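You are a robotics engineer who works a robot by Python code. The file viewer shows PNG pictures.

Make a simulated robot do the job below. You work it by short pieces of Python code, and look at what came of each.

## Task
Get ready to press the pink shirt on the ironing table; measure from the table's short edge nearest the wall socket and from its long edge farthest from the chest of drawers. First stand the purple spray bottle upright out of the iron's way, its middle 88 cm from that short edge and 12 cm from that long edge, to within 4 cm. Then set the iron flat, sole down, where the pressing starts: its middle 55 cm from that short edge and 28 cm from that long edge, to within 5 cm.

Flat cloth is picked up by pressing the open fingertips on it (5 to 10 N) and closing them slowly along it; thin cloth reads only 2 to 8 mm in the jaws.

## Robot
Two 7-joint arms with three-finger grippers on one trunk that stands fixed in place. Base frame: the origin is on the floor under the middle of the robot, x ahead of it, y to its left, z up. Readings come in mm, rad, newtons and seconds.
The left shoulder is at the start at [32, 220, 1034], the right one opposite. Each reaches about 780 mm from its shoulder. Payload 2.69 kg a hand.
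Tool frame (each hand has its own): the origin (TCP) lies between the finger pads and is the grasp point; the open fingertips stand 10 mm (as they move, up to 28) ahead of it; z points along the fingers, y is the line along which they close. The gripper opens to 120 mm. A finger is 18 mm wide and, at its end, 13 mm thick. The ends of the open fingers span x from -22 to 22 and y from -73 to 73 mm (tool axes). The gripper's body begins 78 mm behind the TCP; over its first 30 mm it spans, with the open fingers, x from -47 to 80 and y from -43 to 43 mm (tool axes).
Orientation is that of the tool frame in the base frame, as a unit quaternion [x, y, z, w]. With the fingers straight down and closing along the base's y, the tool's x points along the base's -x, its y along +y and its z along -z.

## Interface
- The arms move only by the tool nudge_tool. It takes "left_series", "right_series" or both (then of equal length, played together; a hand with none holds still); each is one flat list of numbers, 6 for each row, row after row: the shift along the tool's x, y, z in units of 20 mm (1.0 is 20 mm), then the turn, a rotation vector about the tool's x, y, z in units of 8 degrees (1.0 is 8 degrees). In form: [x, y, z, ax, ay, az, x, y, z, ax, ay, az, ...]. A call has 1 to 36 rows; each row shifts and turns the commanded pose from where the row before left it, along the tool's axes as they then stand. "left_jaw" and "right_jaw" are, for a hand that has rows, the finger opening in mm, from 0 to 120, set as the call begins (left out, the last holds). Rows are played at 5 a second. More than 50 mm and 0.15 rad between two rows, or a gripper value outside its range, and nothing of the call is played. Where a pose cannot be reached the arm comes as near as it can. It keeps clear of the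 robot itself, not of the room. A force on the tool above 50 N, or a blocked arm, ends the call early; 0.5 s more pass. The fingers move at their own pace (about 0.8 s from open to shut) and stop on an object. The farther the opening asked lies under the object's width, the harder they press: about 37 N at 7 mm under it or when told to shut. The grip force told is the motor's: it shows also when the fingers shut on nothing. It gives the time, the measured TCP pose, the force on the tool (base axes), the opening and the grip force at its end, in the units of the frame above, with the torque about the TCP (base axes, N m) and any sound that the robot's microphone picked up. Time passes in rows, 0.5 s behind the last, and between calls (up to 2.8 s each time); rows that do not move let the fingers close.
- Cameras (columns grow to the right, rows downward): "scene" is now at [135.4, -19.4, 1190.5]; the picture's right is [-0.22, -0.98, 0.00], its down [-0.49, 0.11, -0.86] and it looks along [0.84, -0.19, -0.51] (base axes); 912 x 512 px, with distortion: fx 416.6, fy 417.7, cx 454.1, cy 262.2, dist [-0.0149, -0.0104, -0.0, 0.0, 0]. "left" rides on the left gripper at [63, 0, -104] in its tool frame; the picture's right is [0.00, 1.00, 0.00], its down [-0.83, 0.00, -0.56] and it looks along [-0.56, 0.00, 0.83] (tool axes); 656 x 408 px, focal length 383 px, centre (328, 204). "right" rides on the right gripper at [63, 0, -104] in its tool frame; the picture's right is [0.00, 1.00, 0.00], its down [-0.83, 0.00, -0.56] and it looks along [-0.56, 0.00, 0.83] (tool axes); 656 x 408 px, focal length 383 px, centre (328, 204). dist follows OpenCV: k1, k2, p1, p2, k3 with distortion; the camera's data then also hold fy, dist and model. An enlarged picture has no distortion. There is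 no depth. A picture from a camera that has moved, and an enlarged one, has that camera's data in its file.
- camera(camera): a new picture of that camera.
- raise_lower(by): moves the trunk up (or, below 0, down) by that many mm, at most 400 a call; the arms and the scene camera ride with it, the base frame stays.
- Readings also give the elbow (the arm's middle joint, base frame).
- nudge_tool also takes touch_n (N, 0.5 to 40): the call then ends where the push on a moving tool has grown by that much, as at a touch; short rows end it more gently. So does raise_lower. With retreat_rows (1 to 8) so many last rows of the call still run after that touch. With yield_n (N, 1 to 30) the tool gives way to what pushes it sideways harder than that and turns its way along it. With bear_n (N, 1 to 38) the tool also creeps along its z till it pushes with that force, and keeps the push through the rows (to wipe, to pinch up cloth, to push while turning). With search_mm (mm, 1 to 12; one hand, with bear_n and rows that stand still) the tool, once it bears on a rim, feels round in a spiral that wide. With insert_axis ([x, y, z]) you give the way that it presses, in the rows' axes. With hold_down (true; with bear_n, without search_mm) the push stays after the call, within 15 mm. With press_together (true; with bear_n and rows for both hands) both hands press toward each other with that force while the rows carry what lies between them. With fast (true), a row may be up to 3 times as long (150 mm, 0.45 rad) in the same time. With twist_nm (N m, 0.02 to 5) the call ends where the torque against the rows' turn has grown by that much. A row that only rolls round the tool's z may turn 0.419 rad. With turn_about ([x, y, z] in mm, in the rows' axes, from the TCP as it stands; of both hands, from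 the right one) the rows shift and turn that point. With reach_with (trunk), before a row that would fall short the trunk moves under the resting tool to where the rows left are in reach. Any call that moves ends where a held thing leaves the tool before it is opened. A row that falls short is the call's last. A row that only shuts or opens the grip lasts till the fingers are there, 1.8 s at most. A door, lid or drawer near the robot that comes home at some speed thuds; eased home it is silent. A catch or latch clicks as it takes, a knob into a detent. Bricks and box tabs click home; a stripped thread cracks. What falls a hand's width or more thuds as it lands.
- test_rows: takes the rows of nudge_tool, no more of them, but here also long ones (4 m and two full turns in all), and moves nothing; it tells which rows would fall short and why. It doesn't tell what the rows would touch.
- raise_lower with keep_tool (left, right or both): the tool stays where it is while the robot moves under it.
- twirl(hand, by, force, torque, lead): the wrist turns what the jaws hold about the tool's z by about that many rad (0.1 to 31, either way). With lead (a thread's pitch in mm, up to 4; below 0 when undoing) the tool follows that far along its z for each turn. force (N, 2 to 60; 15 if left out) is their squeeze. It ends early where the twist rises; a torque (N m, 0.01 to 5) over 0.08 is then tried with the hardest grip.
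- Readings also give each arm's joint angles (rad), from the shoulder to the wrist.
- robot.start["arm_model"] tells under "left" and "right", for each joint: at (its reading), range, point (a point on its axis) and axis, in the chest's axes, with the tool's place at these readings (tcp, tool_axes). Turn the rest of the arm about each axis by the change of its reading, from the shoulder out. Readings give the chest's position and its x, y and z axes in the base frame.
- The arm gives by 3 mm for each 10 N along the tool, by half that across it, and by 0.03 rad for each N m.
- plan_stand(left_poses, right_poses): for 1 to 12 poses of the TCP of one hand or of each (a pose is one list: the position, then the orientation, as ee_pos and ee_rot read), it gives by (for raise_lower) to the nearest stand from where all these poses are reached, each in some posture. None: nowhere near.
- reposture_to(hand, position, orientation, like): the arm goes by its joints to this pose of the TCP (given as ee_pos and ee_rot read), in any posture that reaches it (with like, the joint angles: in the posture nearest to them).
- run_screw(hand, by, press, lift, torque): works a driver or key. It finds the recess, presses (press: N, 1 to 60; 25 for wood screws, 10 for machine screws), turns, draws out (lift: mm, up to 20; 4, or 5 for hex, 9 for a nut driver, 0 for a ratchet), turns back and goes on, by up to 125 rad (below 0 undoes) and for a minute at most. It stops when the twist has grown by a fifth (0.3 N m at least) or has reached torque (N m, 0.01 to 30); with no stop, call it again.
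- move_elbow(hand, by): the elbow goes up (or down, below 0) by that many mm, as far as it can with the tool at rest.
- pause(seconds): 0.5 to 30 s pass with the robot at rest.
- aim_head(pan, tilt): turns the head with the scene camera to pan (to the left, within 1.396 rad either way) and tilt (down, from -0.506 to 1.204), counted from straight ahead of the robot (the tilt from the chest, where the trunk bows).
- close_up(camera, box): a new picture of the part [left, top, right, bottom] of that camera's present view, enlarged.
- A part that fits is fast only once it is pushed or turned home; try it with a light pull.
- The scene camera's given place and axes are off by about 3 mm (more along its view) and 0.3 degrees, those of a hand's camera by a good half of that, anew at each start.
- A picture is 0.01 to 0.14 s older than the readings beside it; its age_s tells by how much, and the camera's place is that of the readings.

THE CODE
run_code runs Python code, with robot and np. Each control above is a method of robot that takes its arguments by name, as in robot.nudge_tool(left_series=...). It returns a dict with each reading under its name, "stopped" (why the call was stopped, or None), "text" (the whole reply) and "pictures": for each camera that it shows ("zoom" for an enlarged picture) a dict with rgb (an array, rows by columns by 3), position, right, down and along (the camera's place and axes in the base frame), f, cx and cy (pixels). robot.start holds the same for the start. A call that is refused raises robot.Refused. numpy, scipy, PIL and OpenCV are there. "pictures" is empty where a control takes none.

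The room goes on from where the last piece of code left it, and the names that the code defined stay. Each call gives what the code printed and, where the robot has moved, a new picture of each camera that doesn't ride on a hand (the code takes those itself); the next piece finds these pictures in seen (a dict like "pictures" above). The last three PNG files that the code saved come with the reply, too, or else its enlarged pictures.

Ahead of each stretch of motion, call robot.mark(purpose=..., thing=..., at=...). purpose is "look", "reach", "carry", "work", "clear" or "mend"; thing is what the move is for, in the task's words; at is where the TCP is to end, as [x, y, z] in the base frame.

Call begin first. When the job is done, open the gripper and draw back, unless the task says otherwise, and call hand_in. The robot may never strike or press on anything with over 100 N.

Request:
begin()

```text
The code runs in /workdir/runs/start0.
time_s: 0.0
left_ee_pos: [330.2, 95.7, 1139.4]
left_ee_rot: [0.0, 1.0, 0.0, 0.001]
left_wrist_force: [0.3, 0.1, 0.7]
left_torque: [-0.02, -0.03, -0.02]
left_opening: 120.0
left_gripper_force: 0.1
left_joint angles: [2.96, 0.37, 1.189, 1.44, -0.611, -1.796, 0.984]
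left_elbow: [172.8, 300.1, 1276.0]
right_ee_pos: [353.9, -199.3, 1156.1]
right_ee_rot: [0.0, 1.0, 0.0, 0.0]
right_wrist_force: [-0.1, 0.4, -0.4]
right_torque: [0.0, -0.03, -0.01]
right_opening: 120.3
right_gripper_force: 0.1
right_joint angles: [2.96, 0.553, 1.127, 1.36, -0.738, -1.946, 0.763]
right_elbow: [165.9, -351.5, 1255.9]
trunk travel left (down, up): [-398.0, 40.0]
chest position: [12.9, -0.6, 1039.4]
chest axes: [[0.9518, -0.0002, -0.3067], [0.0002, 1.0, 0.0], [0.3067, -0.0001, 0.9518]]
head pan, tilt: [-0.216, 0.531]
at 0 s; pictures: scene
```

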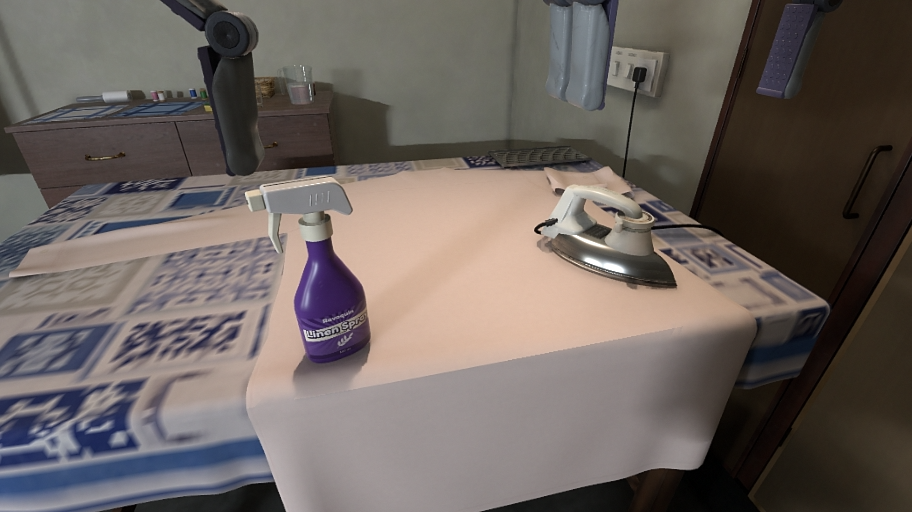

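```python
import json
from PIL import Image
s=robot.start
for k,v in s.items():
    if k not in('pictures',): print(k, v)
p=s['pictures']['scene']
print({k:(v if k!='rgb' else v.shape) for k,v in p.items()})
for c in ['left','right']:
    r=robot.camera(camera=c)
    q=r['pictures'][c]
    print({k:(v if k!='rgb' else v.shape) for k,v in q.items()})
    Image.fromarray(q['rgb']).save(f'{c}0.png')
    globals()[c+'0']=q
Image.fromarray(p['rgb']).resize((1824,1024),Image.LANCZOS).save('scene0.png')
scene0=p
```

```text
stopped None
text time_s: 0.0
left_ee_pos: [330.2, 95.7, 1139.4]
left_ee_rot: [0.0, 1.0, 0.0, 0.001]
left_wrist_force: [0.3, 0.1, 0.7]
left_torque: [-0.02, -0.03, -0.02]
left_opening: 120.0
left_gripper_force: 0.1
left_joint angles: [2.96, 0.37, 1.189, 1.44, -0.611, -1.796, 0.984]
left_elbow: [172.8, 300.1, 1276.0]
right_ee_pos: [353.9, -199.3, 1156.1]
right_ee_rot: [0.0, 1.0, 0.0, 0.0]
right_wrist_force: [-0.1, 0.4, -0.4]
right_torque: [0.0, -0.03, -0.01]
right_opening: 120.3
right_gripper_force: 0.1
right_joint angles: [2.96, 0.553, 1.127, 1.36, -0.738, -1.946, 0.763]
right_elbow: [165.9, -351.5, 1255.9]
trunk travel left (down, up): [-398.0, 40.0]
chest position: [12.9, -0.6, 1039.4]
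chest axes: [[0.9518, -0.0002, -0.3067], [0.0002, 1.0, 0.0], [0.3067, -0.0001, 0.9518]]
head pan, tilt: [-0.216, 0.531]
time_s 0.0
left_ee_pos [330.2, 95.7, 1139.4]
left_ee_rot [0.0, 1.0, 0.0, 0.001]
left_wrist_force [0.3, 0.1, 0.7]
left_torque [-0.02, -0.03, -0.02]
left_opening 120.0
left_gripper_force 0.1
left_joint angles [2.96, 0.37, 1.189, 1.44, -0.611, -1.796, 0.984]
left_elbow [172.8, 300.1, 1276.0]
right_ee_pos [353.9, -199.3, 1156.1]
right_ee_rot [0.0, 1.0, 0.0, 0.0]
right_wrist_force [-0.1, 0.4, -0.4]
right_torque [0.0, -0.03, -0.01]
right_opening 120.3
right_gripper_force 0.1
right_joint angles [2.96, 0.553, 1.127, 1.36, -0.738, -1.946, 0.763]
right_elbow [165.9, -351.5, 1255.9]
trunk travel left (down, up) [-398.0, 40.0]
chest position [12.9, -0.6, 1039.4]
chest axes [[0.9518, -0.0002, -0.3067], [0.0002, 1.0, 0.0], [0.3067, -0.0001, 0.9518]]
head pan, tilt [-0.216, 0.531]
arm_model {'left': {'at': [2.96008, 0.36966, 1.18909, 1.44007, -0.61052, -1.79664, 0.98349], 'range': [[-1.15192, 2.96706], [-0.40143, 2.56563], [-2.56563, 2.56563], [0.03491, 2.51327], [-2.86234, 2.86234], [-2.00713, 2.00713], [-3.00197, 3.00197]], 'point': [[20.0, 154.2, 0.0], [20.0, 220.2, 0.0], [34.7, 251.8, 80.1], [81.1, 300.9, 274.5], [122.6, 244.5, 331.9], [203.9, 96.3, 401.4], [220.9, 96.3, 349.0]], 'axis': [[0.0, -1.0, 0.0], [-0.9836, 0.0, 0.1806], [-0.1684, -0.3613, -0.9171], [0.8885, 0.3473, -0.2999], [-0.4452, 0.8109, -0.3798], [-0.7918, -0.5545, -0.2559], [-0.3078, 0.0004, 0.9515]], 'slides': [False, False, False, False, False, False, False], 'tcp': [271.8, 96.2, 191.7], 'tool_axes': [[-0.9515, -0.0005, -0.3078], [-0.0004, 1.0, -0.0006], [0.3078, -0.0004, -0.9515]]}, 'right': {'at': [2.96008, 0.55257, 1.12783, 1.36031, -0.7381, -1.94587, 0.76219], 'range': [[-1.15192, 2.96706],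 [-0.40143, 2.56563], [-2.56563, 2.56563], [0.03491, 2.51327], [-2.86234, 2.86234], [-2.00713, 2.00713], [-3.00197, 3.00197]], 'point': [[20.0, -154.2, 0.0], [20.0, -220.2, 0.0], [33.4, -266.1, 73.1], [79.1, -351.3, 254.8], [125.8, -315.1, 323.4], [222.4, -197.7, 424.9], [239.2, -197.7, 372.6]], 'axis': [[0.0, -1.0, 0.0], [0.9836, 0.0, -0.1806], [0.1537, -0.5249, 0.8372], [-0.848, 0.3649, 0.3845], [0.5282, 0.6424, 0.5553], [0.6571, -0.7234, 0.2118], [0.3069, 0.0001, -0.9517]], 'slides': [False, False, False, False, False, False, False], 'tcp': [290.0, -197.7, 215.2], 'tool_axes': [[-0.9517, 0.0002, -0.3069], [0.0001, 1.0, 0.0002], [0.3069, 0.0001, -0.9517]]}}
{'position': array([ 135.4,  -19.4, 1190.5]), 'right': array([-0.2155, -0.9765,  0.    ]), 'down': array([-0.4947,  0.1092, -0.8622]), 'along': array([ 0.8419, -0.1858, -0.5066]), 'f': 416.6, 'cx': 454.1, 'cy': 262.2, 'fy': 417.7, 'dist': array([-0.0149, -0.0104, -0.    ,  0.    ,  0.    ]), 'model': 'radial', 'age_s': 0.041, 'rgb': (512, 912, 3)}
{'position': array([ 265.4,   96.2, 1243.1]), 'right': array([ 4.7e-03,  1.0e+00, -4.0e-04]), 'down': array([ 0.8301, -0.0036,  0.5577]), 'along': array([ 0.5577, -0.0029, -0.8301]), 'f': 382.6, 'cx': 328.0, 'cy': 204.0, 'age_s': 0.033, 'rgb': (408, 656, 3)}
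{'position': array([ 293.1, -198. , 1258.6]), 'right': array([-3.8e-03,  1.0e+00, -3.0e-04]), 'down': array([0.8314, 0.0034, 0.5557]), 'along': array([ 0.5557,  0.0019, -0.8314]), 'f': 382.6, 'cx': 328.0, 'cy': 204.0, 'age_s': 0.054, 'rgb': (408, 656, 3)}
at 0 s; pictures: left0.png, right0.png, scene0.png
```

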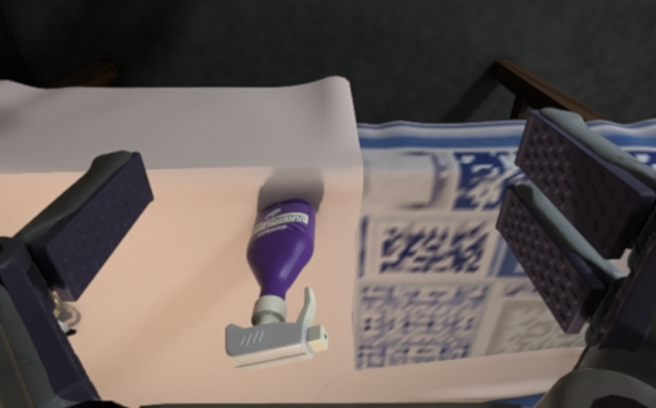

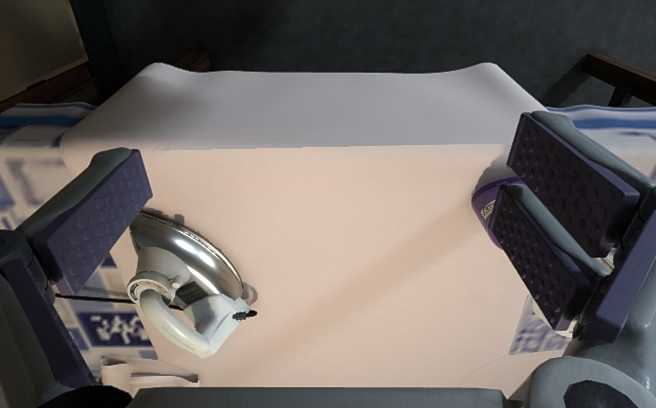

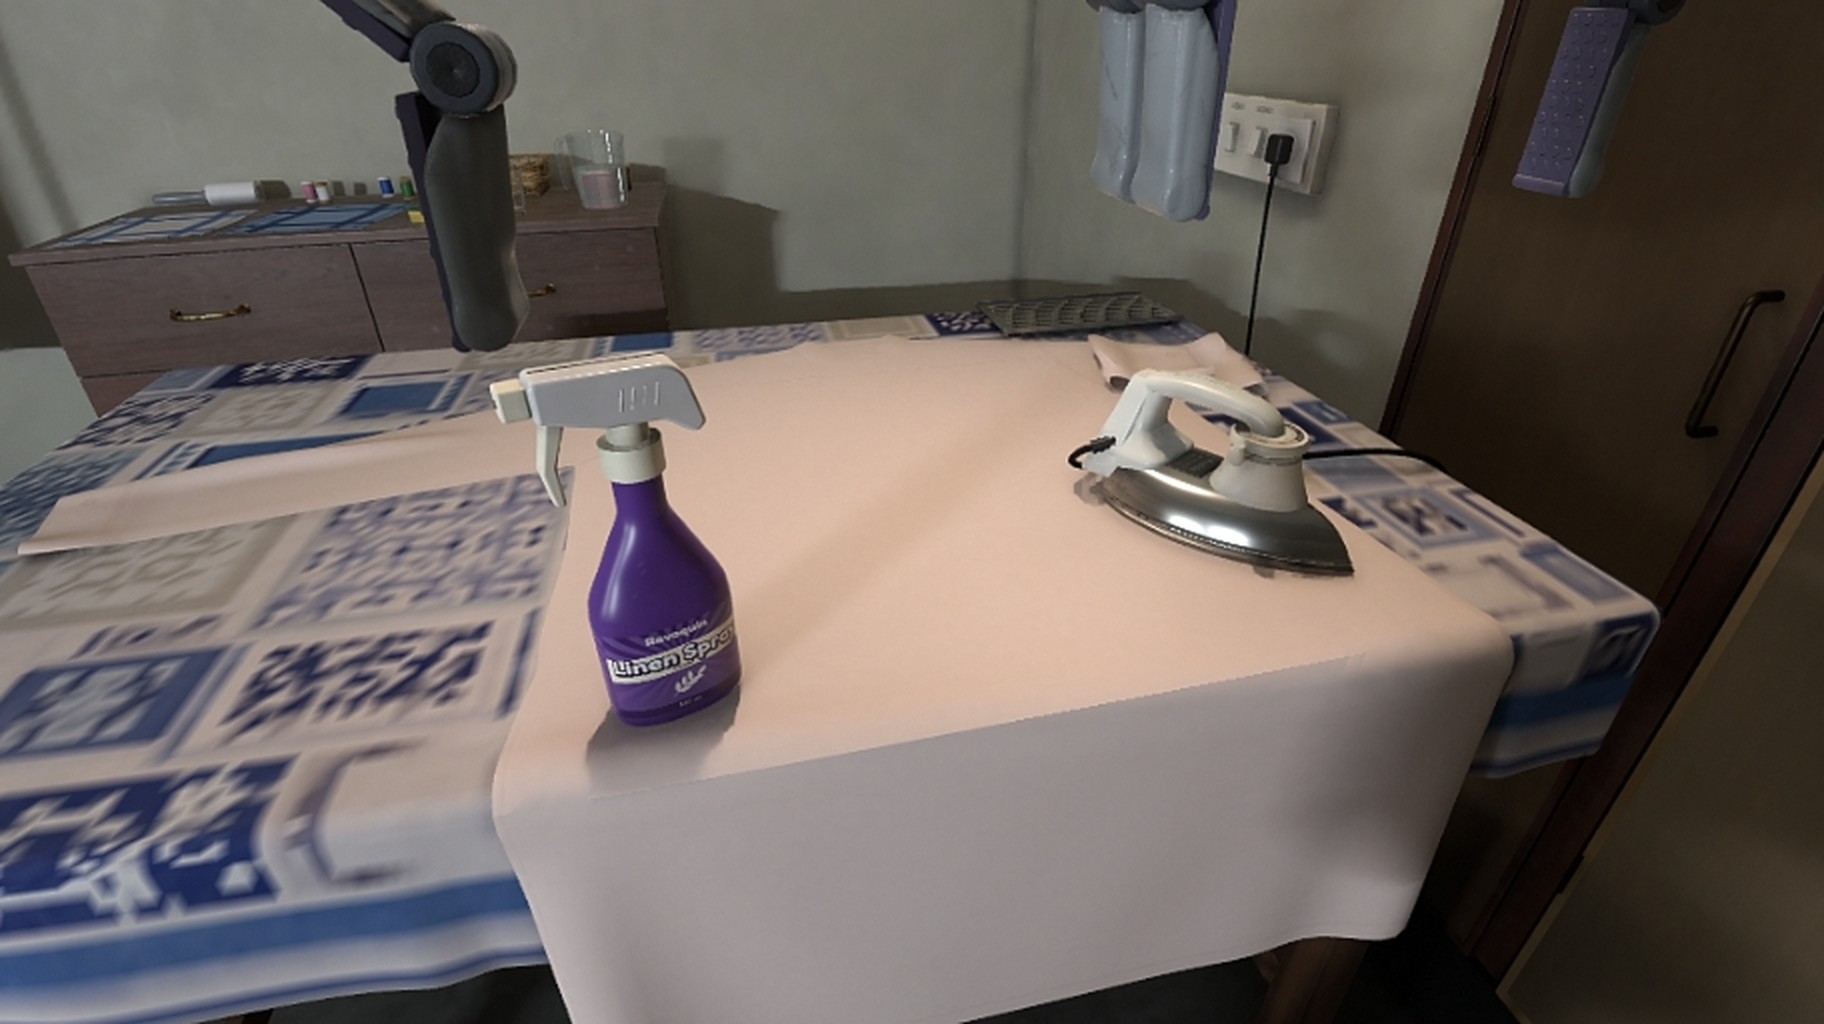

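```python
def zoom(cam,box,name):
    r=robot.close_up(camera=cam,box=box)
    q=r['pictures']['zoom']
    Image.fromarray(q['rgb']).save(name+'.png')
    print(name,{k:(v if k!='rgb' else v.shape) for k,v in q.items()})
    return q
zi_s=zoom('scene',[510,160,730,310],'zi_s')
zi_r=zoom('right',[70,190,310,380],'zi_r')
zb_s=zoom('scene',[200,160,420,390],'zb_s')
```

```text
zi_s {'position': array([ 135.4,  -19.4, 1190.5]), 'right': array([-0.2155, -0.9765,  0.    ]), 'down': array([-0.4947,  0.1092, -0.8622]), 'along': array([ 0.8419, -0.1858, -0.5066]), 'f': 1416.6, 'cx': -113.2, 'cy': 350.1, 'age_s': 0.041, 'rgb': (514, 912, 3)}
zi_r {'position': array([ 293.1, -198. , 1258.6]), 'right': array([-3.8e-03,  1.0e+00, -3.0e-04]), 'down': array([0.8314, 0.0034, 0.5557]), 'along': array([ 0.5557,  0.0019, -0.8314]), 'f': 821.5, 'cx': 624.3, 'cy': 30.1, 'age_s': 0.054, 'rgb': (408, 656, 3)}
zb_s {'position': array([ 135.4,  -19.4, 1190.5]), 'right': array([-0.2155, -0.9765,  0.    ]), 'down': array([-0.4947,  0.1092, -0.8622]), 'along': array([ 0.8419, -0.1858, -0.5066]), 'f': 924.7, 'cx': 778.5, 'cy': 228.1, 'age_s': 0.041, 'rgb': (514, 912, 3)}
at 0 s; pictures: zi_s.png, zi_r.png, zb_s.png
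```

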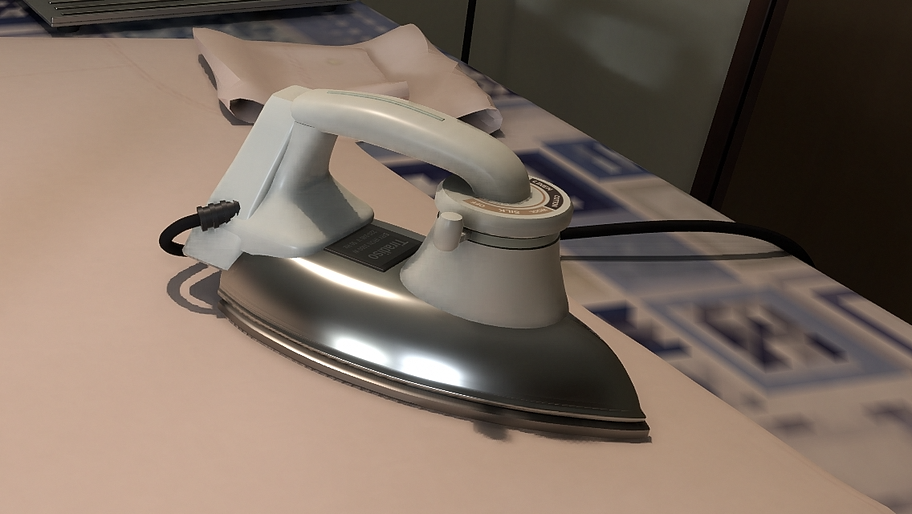

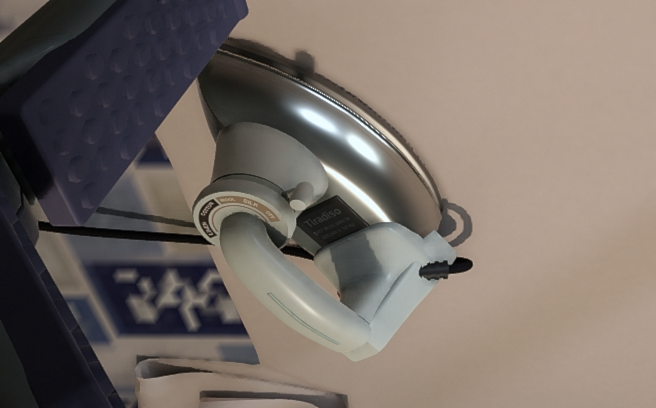

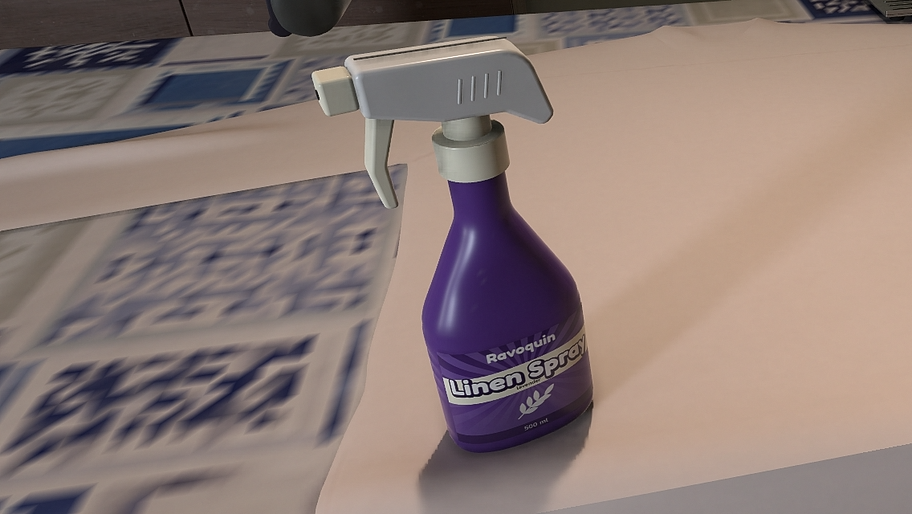

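```python
zb_l=zoom('left',[180,170,400,390],'zb_l')
zc_s=zoom('scene',[660,200,860,400],'zc_s')
zf_s=zoom('scene',[470,120,700,250],'zf_s')
```

```text
zb_l {'position': array([ 265.4,   96.2, 1243.1]), 'right': array([ 4.7e-03,  1.0e+00, -4.0e-04]), 'down': array([ 0.8301, -0.0036,  0.5577]), 'along': array([ 0.5577, -0.0029, -0.8301]), 'f': 709.5, 'cx': 398.5, 'cy': 63.1, 'age_s': 0.033, 'rgb': (408, 656, 3)}
zc_s {'position': array([ 135.4,  -19.4, 1190.5]), 'right': array([-0.2155, -0.9765,  0.    ]), 'down': array([-0.4947,  0.1092, -0.8622]), 'along': array([ 0.8419, -0.1858, -0.5066]), 'f': 1042.3, 'cx': -326.4, 'cy': 159.2, 'age_s': 0.041, 'rgb': (514, 912, 3)}
zf_s {'position': array([ 135.4,  -19.4, 1190.5]), 'right': array([-0.2155, -0.9765,  0.    ]), 'down': array([-0.4947,  0.1092, -0.8622]), 'along': array([ 0.8419, -0.1858, -0.5066]), 'f': 1633.3, 'cx': -62.1, 'cy': 561.3, 'age_s': 0.041, 'rgb': (514, 912, 3)}
at 0 s; pictures: zb_l.png, zc_s.png, zf_s.png
```

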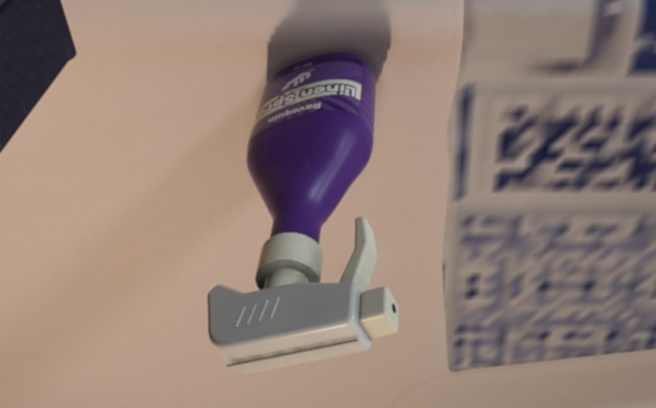

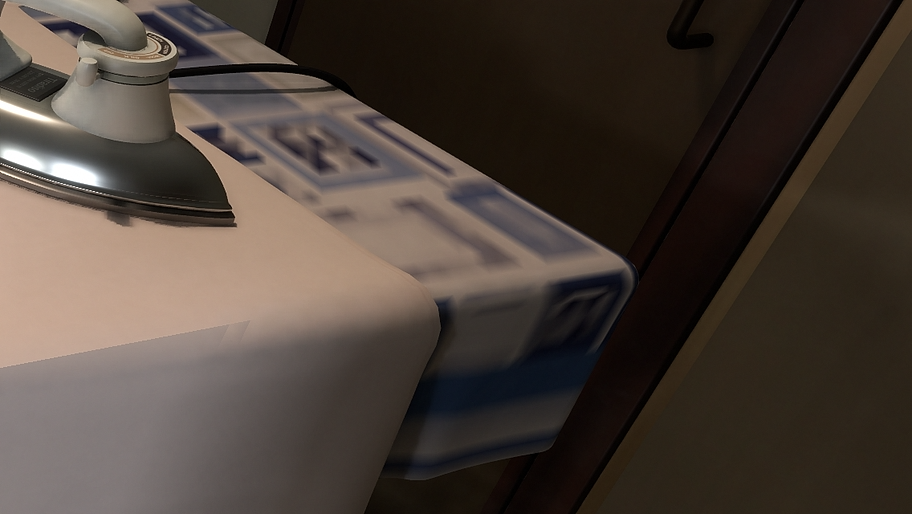

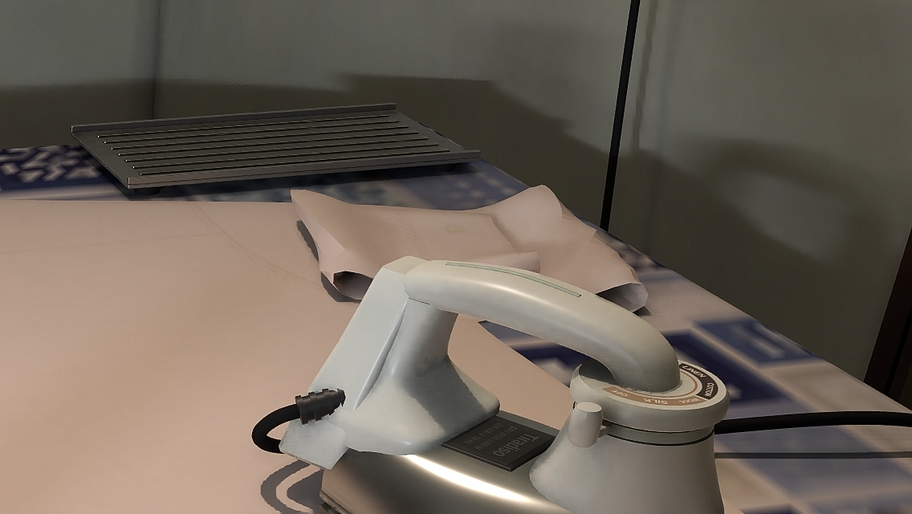

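```python
import cv2
def ray(q,u,v):
    if 'dist' in q:
        K=np.array([[q['f'],0,q['cx']],[0,q['fy'],q['cy']],[0,0,1]])
        x,y=cv2.undistortPoints(np.array([[[u,v]]],float),K,np.array(q['dist']))[0,0]
    else:
        x=(u-q['cx'])/q['f'];y=(v-q['cy'])/q['f']
    d=q['along']+x*q['right']+y*q['down']
    return np.array(q['position'],float),d/np.linalg.norm(d)
def tri(*obs):
    A=np.zeros((3,3));b=np.zeros(3);R=[ray(*o) for o in obs]
    for o,d in R:
        M=np.eye(3)-np.outer(d,d);A+=M;b+=M@o
    P=np.linalg.solve(A,b)
    return P.round(1),[round(float(np.linalg.norm(np.cross(P-o,d))),1) for o,d in R]
def onz(q,u,v,z):
    o,d=ray(q,u,v);return (o+d*(z-o[2])/d[2]).round(1)
def proj(q,P):
    P=np.atleast_2d(P)-q['position']
    x=P@q['right']/(P@q['along']);y=P@q['down']/(P@q['along'])
    if 'dist' in q:
        r2=x*x+y*y;k=1+q['dist'][0]*r2+q['dist'][1]*r2*r2
        return np.c_[q['cx']+q['f']*x*k,q['cy']+q['fy']*y*k]
    return np.c_[q['cx']+q['f']*x,q['cy']+q['f']*y]
print('nozzle',tri((zb_s,316,95),(zb_l,394,309)))
print('trigger',tri((zb_s,391,207),(zb_l,360,218)))
print('armpit',tri((zb_s,407,165),(zb_l,449,371)),tri((zb_s,407,165),(zb_l,449,371),(right0,510,354)))
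print('groove rear',tri((zb_s,505,39),(zb_l,228,365)))
print('groove front',tri((zb_s,355,59),(zb_l,357,338)))
print('knob',tri((zi_s,450,217),(zi_r,297,205)))
print('g1',tri((zi_s,328,92),(zi_r,338,343)))
print('g2',tri((zi_s,443,120),(zi_r,268,293)))
print('plate',tri((zi_s,383,268),(zi_r,337,195)))
print('cordsleeve',tri((zi_s,236,208),(zi_r,421,271)))
```

```text
nozzle (array([ 533.8,   92.7, 1041.1]), [0.2, 0.2])
trigger (array([536.6,  74.8, 983.2]), [0.2, 0.2])
armpit (array([917.8, 143. , 825.9]), [0.7, 0.7]) (array([918.9, 142.9, 824.2]), [1.5, 0.8, 1.9])
groove rear (array([ 563.9,   15.5, 1049.3]), [0.8, 0.8])
groove front (array([ 538.6,   75.9, 1053.2]), [1.1, 1.1])
knob (array([ 635.8, -383.1,  925.5]), [0.4, 0.4])
g1 (array([ 728.1, -369.4,  950.6]), [0.6, 0.6])
g2 (array([ 677.8, -399.4,  953.2]), [0.1, 0.1])
plate (array([ 670.9, -379.2,  882.9]), [0.0, 0.0])
cordsleeve (array([ 735.5, -332.9,  889.6]), [0.4, 0.4])
at 0 s; pictures: none, as the robot has not moved
```

```python
def ortho(q,z,x0=350,x1=1400,y0=-750,y1=750,s=1.0,grid=True):
    xs=np.arange(x1,x0,-1/s);ys=np.arange(y1,y0,-1/s)
    X,Y=np.meshgrid(xs,ys,indexing='ij')
    P=np.c_[X.ravel(),Y.ravel(),np.full(X.size,z)]
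    uv=proj(q,P).astype(np.float32)
    dep=(P-q['position'])@q['along']
    rr=np.hypot((P-q['position'])@q['right'],(P-q['position'])@q['down'])/dep
    uv[(dep<0)|(rr>1.6)]=-100
    im=cv2.remap(q['rgb'],uv[:,0].reshape(X.shape),uv[:,1].reshape(X.shape),cv2.INTER_CUBIC)
    if grid:
        for x in range(int(np.ceil(x0/100))*100,x1,100):
            r=int((x1-x)*s);cv2.line(im,(0,r),(im.shape[1],r),(0,255,0),1);cv2.putText(im,str(x),(2,r-2),0,0.5,(255,255,0),1)
        for y in range(int(np.ceil(y0/100))*100,y1,100):
            c=int((y1-y)*s);cv2.line(im,(c,0),(c,im.shape[0]),(0,255,0),1);cv2.putText(im,str(y),(c+2,14),0,0.5,(255,255,0),1)
    return im
Image.fromarray(ortho(scene0,825)).save('o_s.png')
Image.fromarray(ortho(left0,825)).save('o_l.png')
Image.fromarray(ortho(right0,825)).save('o_r.png')
for z in range(812,842,2):
    a=cv2.cvtColor(ortho(scene0,z,540,880,150,330,grid=False),cv2.COLOR_RGB2GRAY).astype(float)
    b=cv2.cvtColor(ortho(left0,z,540,880,150,330,grid=False),cv2.COLOR_RGB2GRAY).astype(float)
    print(z,np.corrcoef(a.ravel(),b.ravel())[0,1].round(3))
```

```text
812 0.277
814 0.322
816 0.379
818 0.447
820 0.526
822 0.619
824 0.716
826 0.805
828 0.876
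830 0.915
832 0.914
834 0.872
836 0.793
838 0.69
840 0.58
at 0 s; pictures: o_s.png, o_l.png, o_r.png
```

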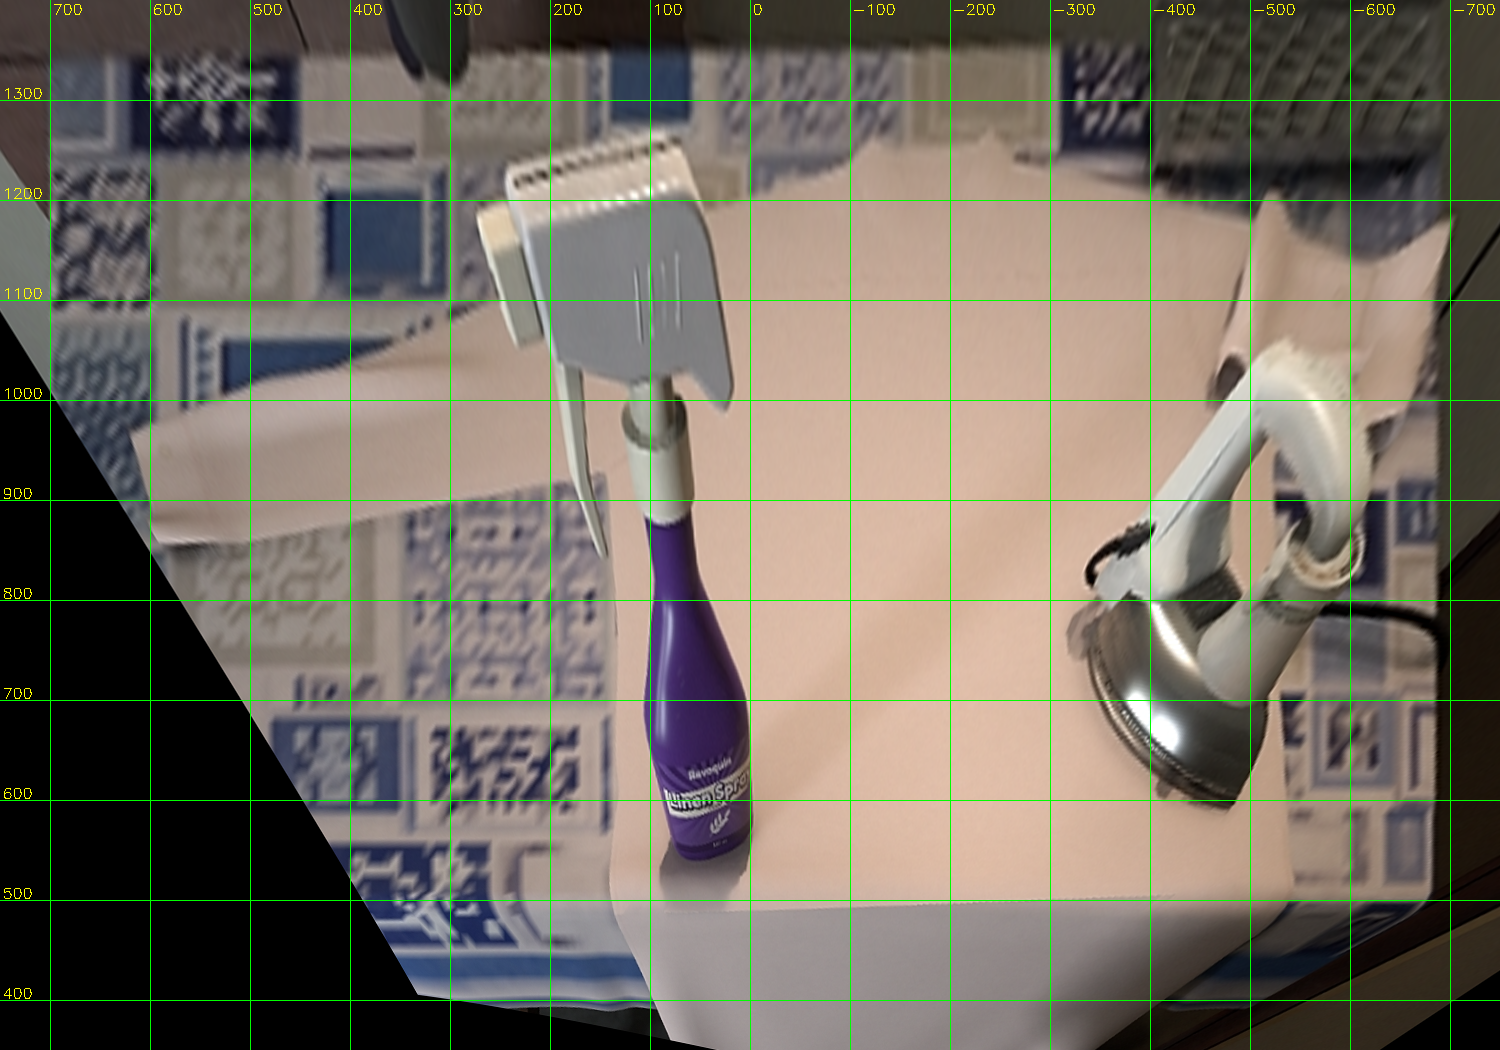

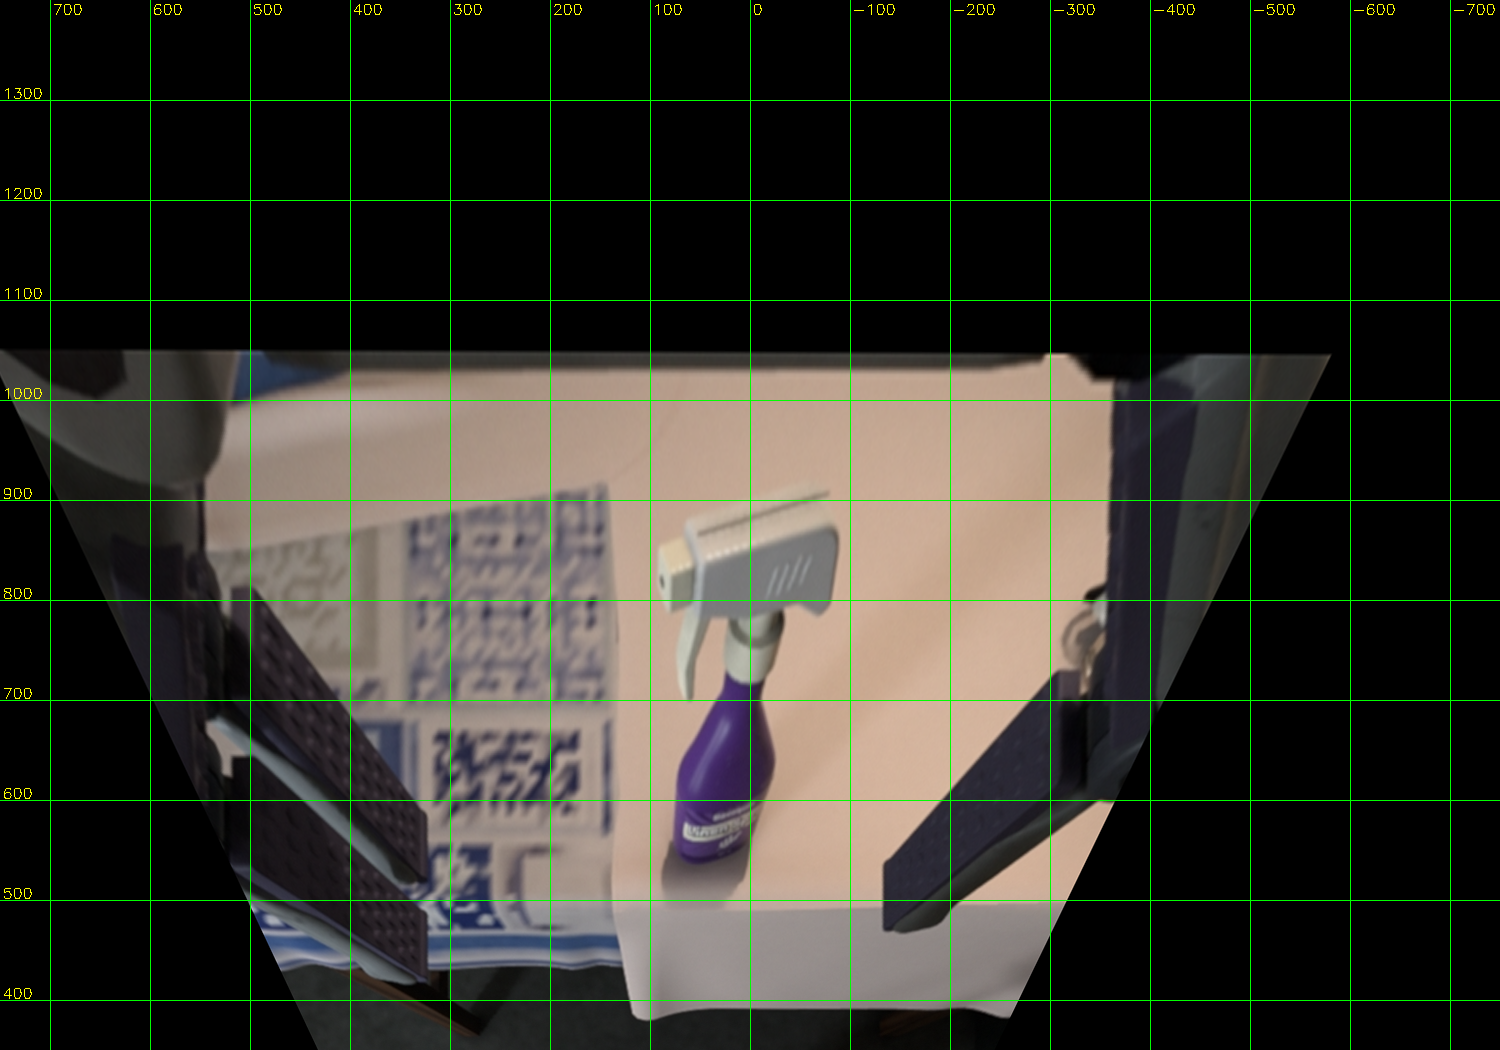

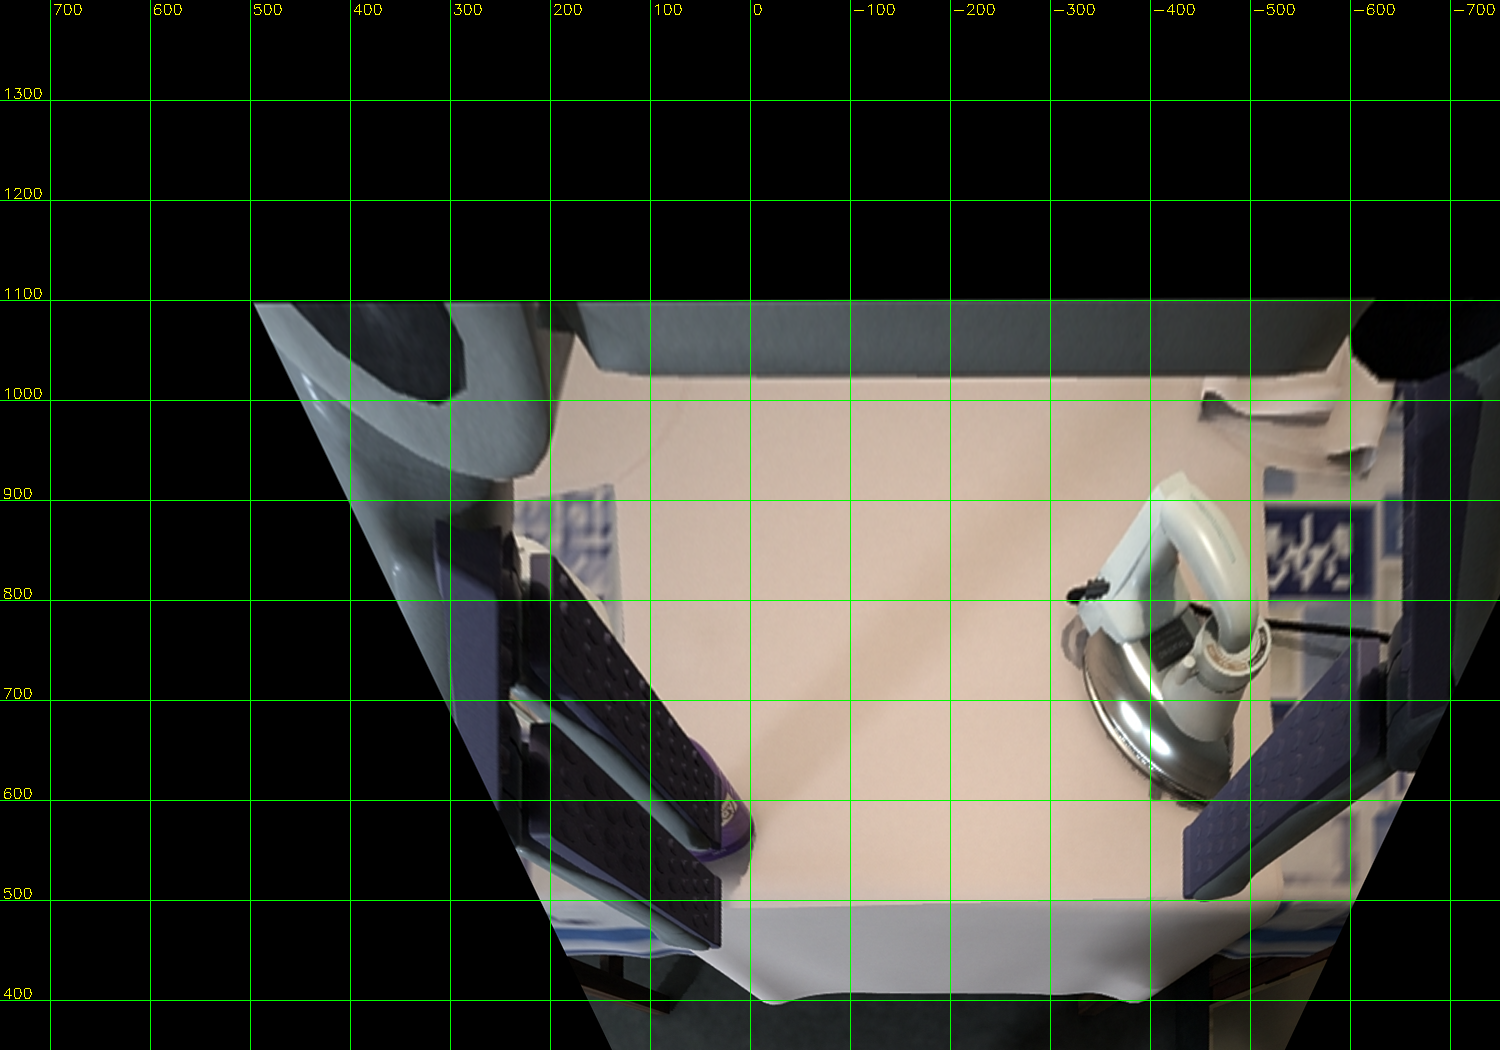

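```python
ZT=831
print('short edge')
for u,v in [(270,48),(400,125),(500,183),(600,243),(625,260)]: print(onz(zc_s,u,v,ZT))
for u,v in [(500,170),(700,290),(850,377)]: print(onz(zf_s,u,v,ZT))
print('near edge')
for u,v in [(445,298),(540,283),(620,270)]: print(onz(zc_s,u,v,ZT))
print('iron tip',onz(zi_s,648,438,833),'heel',onz(zi_s,221,310,833),onz(zi_r,445,212,833))
Image.fromarray(ortho(zc_s,ZT,430,900,-750,-350,2)).save('a.png')
ze_l=zoom('left',[320,90,540,260],'ze_l')
ze_s=zoom('scene',[0,330,300,512],'ze_s')
```

```text
short edge
[ 804.2 -675.1  831. ]
[ 667.5 -673.2  831. ]
[ 586.1 -673.5  831. ]
[ 516.5 -671.7  831. ]
[ 499.4 -669.3  831. ]
[1197.3 -676.   831. ]
[ 950.1 -671.9  831. ]
[ 818.2 -672.4  831. ]
near edge
[ 492.1 -536.6  831. ]
[ 491.9 -600.6  831. ]
[ 492.1 -656.9  831. ]
iron tip [ 579.3 -468.6  833. ] heel [ 732.3 -330.2  833. ] [ 738.1 -327.6  833. ]
ze_l {'position': array([ 265.4,   96.2, 1243.1]), 'right': array([ 4.7e-03,  1.0e+00, -4.0e-04]), 'down': array([ 0.8301, -0.0036,  0.5577]), 'along': array([ 0.5577, -0.0029, -0.8301]), 'f': 918.1, 'cx': 83.2, 'cy': 273.6, 'age_s': 0.033, 'rgb': (408, 656, 3)}
ze_s {'position': array([ 135.4,  -19.4, 1190.5]), 'right': array([-0.2155, -0.9765,  0.    ]), 'down': array([-0.4947,  0.1092, -0.8622]), 'along': array([ 0.8419, -0.1858, -0.5066]), 'f': 1089.3, 'cx': 1287.9, 'cy': -177.4, 'age_s': 0.041, 'rgb': (514, 912, 3)}
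at 0 s; pictures: a.png, ze_l.png, ze_s.png
```

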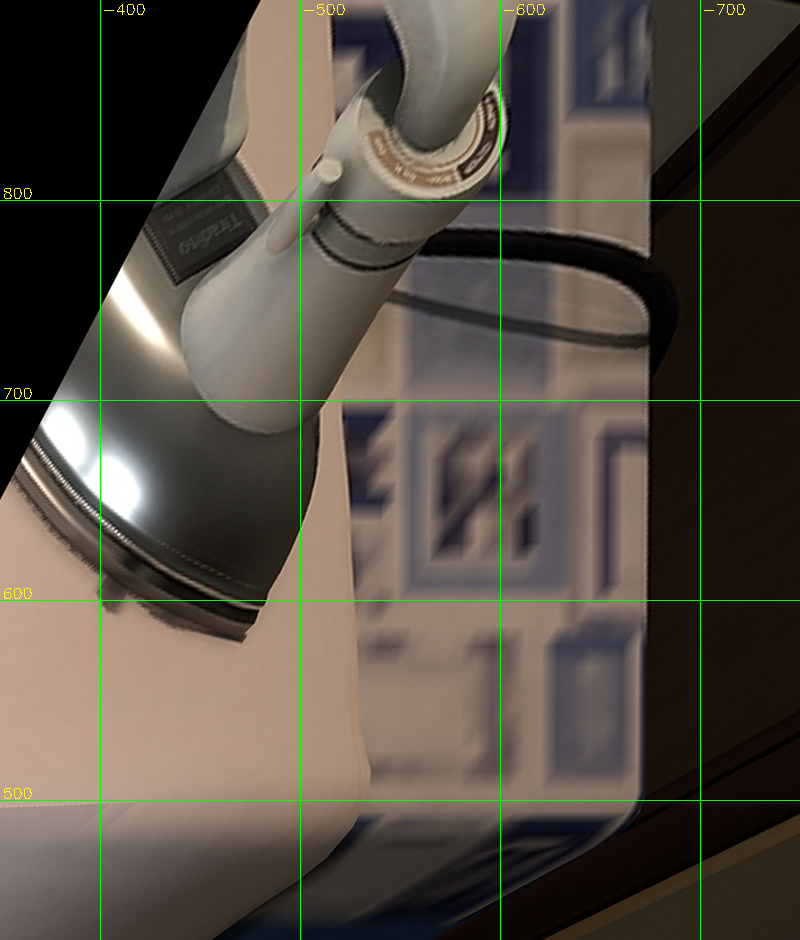

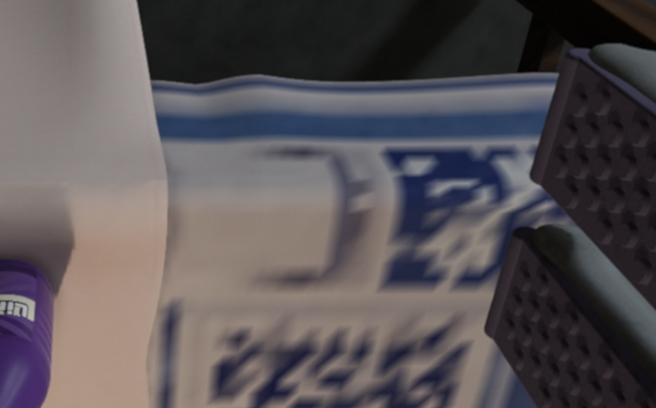

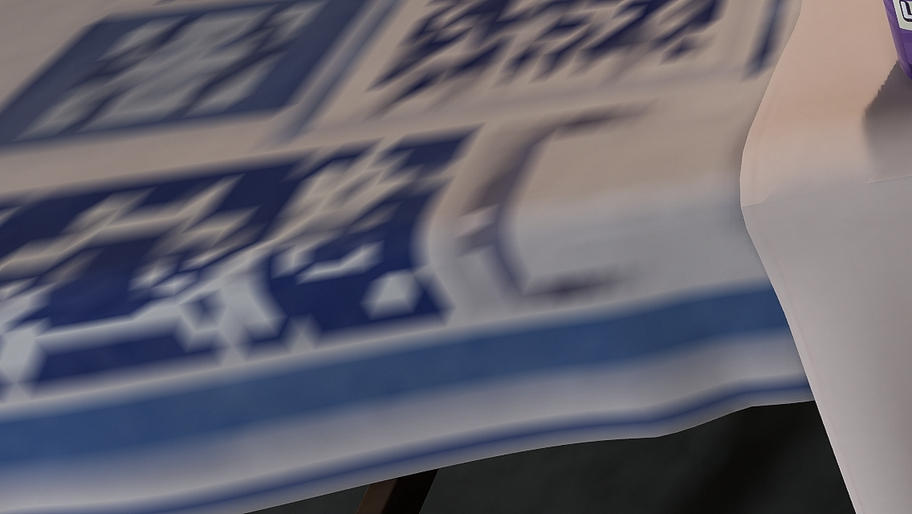

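```python
print('hang',tri((ze_s,527,293),(ze_l,333,153)))
print('fold',tri((ze_s,499,222),(ze_l,338,187)))
print('shirt fold',tri((ze_s,742,206),(ze_l,166,180)))
print('hem',tri((ze_s,655,437),(ze_l,255,74)))
from scipy.spatial.transform import Rotation as Rot, Slerp
R0=Rot.from_quat([0,1,0,0])
def ori(yaw,tilt,roll=0):
    # fingers down, leaned forward by tilt toward heading yaw
    return Rot.from_euler('z',yaw,degrees=True)*Rot.from_euler('y',-tilt,degrees=True)*R0*Rot.from_euler('z',roll,degrees=True)
def pose(p,R): return [float(x) for x in list(p)+list(R.as_quat())]
print(ori(30,40).as_matrix().round(2))
for t in (0,15,30,45):
    r=robot.plan_stand(right_poses=[pose((690,-392,940),ori(33,t)),pose((790,-115,940),ori(33,t)),pose((790,-115,980),ori(33,t))]);print('iron',t,r['text'])
    r=robot.plan_stand(left_poses=[pose((555,40,1045),ori(-67,t)),pose((615,205,1045),ori(-50,t)),pose((615,205,1085),ori(-50,t))]);print('bottle',t,r['text'])
```

```text
hang (array([494.5, 232.3, 784.5]), [1.0, 1.0])
fold (array([487.4, 222.9, 835.6]), [0.2, 0.2])
shirt fold (array([492.8, 138.2, 817.3]), [0.1, 0.1])
hem (array([486.5, 205.5, 684.9]), [1.0, 1.0])
[[-0.66 -0.5   0.56]
 [-0.38  0.87  0.32]
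 [-0.64 -0.   -0.77]]
iron 0 by: None
bottle 0 by: None
iron 15 by: None
bottle 15 by: None
iron 30 by: None
bottle 30 by: None
iron 45 by: None
bottle 45 by: None
at 0 s; pictures: scene
```

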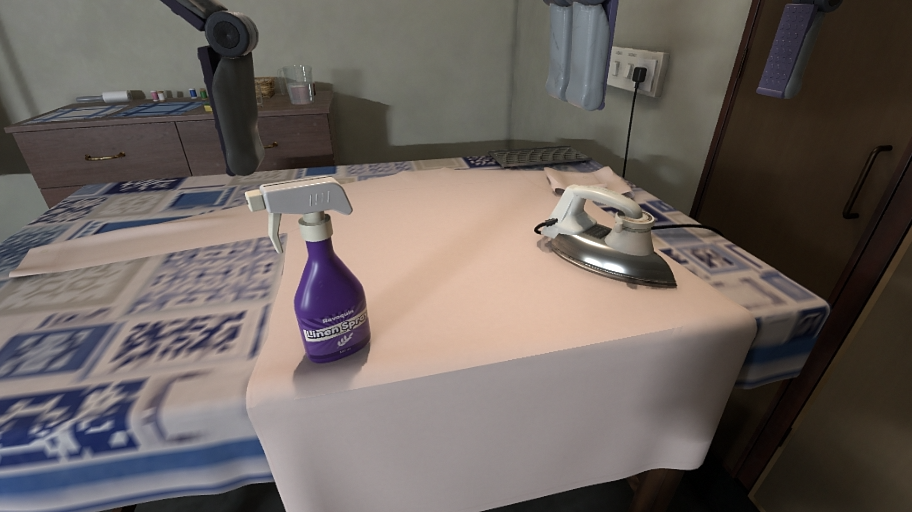

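```python
import time
t0=time.time()
for P,name in [((690,-392,940),'iron pick'),((775,-124,940),'iron place')]:
  for yaw in (-15,10,33):
    out=[]
    for t in (30,45,60,75,90):
        r=robot.plan_stand(right_poses=[pose(P,ori(yaw,t))]);out.append((t,r['by']))
    print(name,yaw,out)
print(time.time()-t0)
for x in (560,590,620,650,680):
    r=robot.plan_stand(right_poses=[pose((x,-220,800),ori(0,0))]);print(x,r['text'])
```

```text
iron pick -15 [(30, None), (45, 0.0), (60, -100.0), (75, -100.0), (90, -100.0)]
iron pick 10 [(30, None), (45, None), (60, -100.0), (75, -100.0), (90, -100.0)]
iron pick 33 [(30, None), (45, None), (60, None), (75, None), (90, -100.0)]
iron place -15 [(30, None), (45, None), (60, None), (75, None), (90, -100.0)]
iron place 10 [(30, None), (45, None), (60, None), (75, -100.0), (90, -100.0)]
iron place 33 [(30, None), (45, None), (60, None), (75, None), (90, -200.0)]
3.3117949962615967
560 by: -100.0
590 by: None
620 by: None
650 by: None
680 by: None
at 0 s; pictures: scene
```

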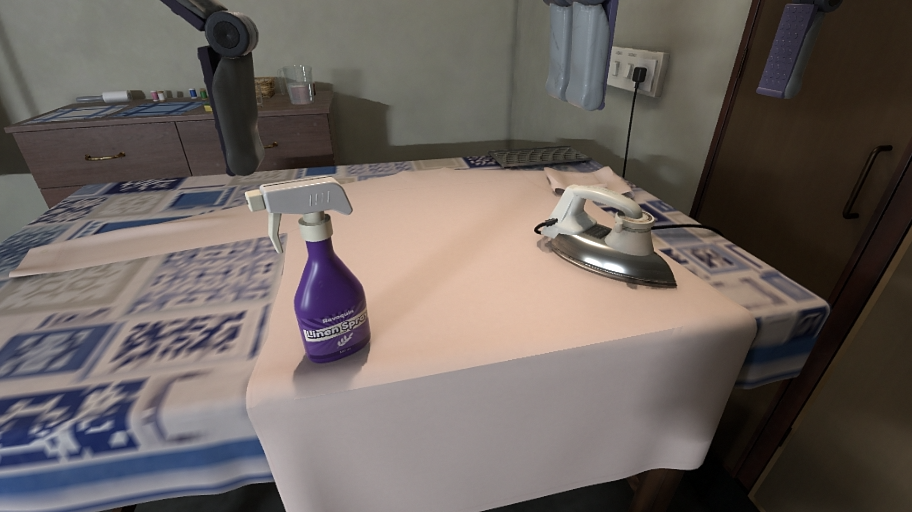

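```python
for z in (900,800,700,600,500,400):
    out=[]
    for x in range(500,700,15):
        r=robot.plan_stand(right_poses=[pose((x,-220,z),ori(0,0))]);out.append((x,r['by']))
        if r['by'] is None: break
    print(z,out)
def rows_between(p0,Ra,p1,Rb,n):
    sl=Slerp([0,1],Rot.concatenate([Ra,Rb]));rows=[];p=np.array(p0,float);R=Ra
    for i in range(1,n+1):
        pn=np.array(p0)+(np.array(p1)-np.array(p0))*i/n;Rn=sl(i/n)
        rows+=list(R.inv().apply(pn-p)/20)+list((R.inv()*Rn).as_rotvec(degrees=True)/8);p,R=pn,Rn
    return [float(x) for x in rows]
pr=np.array(s['right_ee_pos']);pl=np.array(s['left_ee_pos'])
for t in (45,55,65,75):
    r=robot.test_rows(right_series=rows_between(pr,R0,(680,-398,940),ori(33,t),20));print(t,r['text'])
print(r.keys())
```

```text
900 [(500, 0.0), (515, 0.0), (530, 0.0), (545, 0.0), (560, None)]
800 [(500, -100.0), (515, -100.0), (530, -100.0), (545, -100.0), (560, -100.0), (575, -100.0), (590, None)]
700 [(500, -100.0), (515, -100.0), (530, -200.0), (545, -200.0), (560, -200.0), (575, -200.0), (590, -200.0), (605, None)]
600 [(500, -100.0), (515, -200.0), (530, -200.0), (545, -300.0), (560, -300.0), (575, -300.0), (590, -300.0), (605, -300.0), (620, -300.0), (635, None)]
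500 [(500, -200.0), (515, -200.0), (530, -300.0), (545, -300.0), (560, -300.0), (575, -300.0), (590, -300.0), (605, -300.0), (620, -300.0), (635, -300.0), (650, None)]
400 [(500, -300.0), (515, -300.0), (530, -300.0), (545, -300.0), (560, -300.0), (575, -300.0), (590, -300.0), (605, -300.0), (620, -300.0), (635, None)]
45 right hand would fall short: row 19, 20 (row 19: the arm is stretched; short by 8.0 mm and 0.017 rad; no clear posture reaches the last pose from here; it does with the tool turned by [-0.314, -0.209, -0.367] rad about the base axes; with reach_with the robot looks for a place from which the rows are in reach)
55 right hand would fall short: row 20 (row 20: the arm is stretched; short by 8.0 mm and 0.017 rad; the last pose is in reach with the trunk moved by -50.0 mm; with reach_with the robot looks for a place from which the rows are in reach)
65 every row is in reach
75 every row is in reach
dict_keys(['stopped', 'text', 'every row is in reach', 'pictures'])
at 0 s; pictures: scene
```

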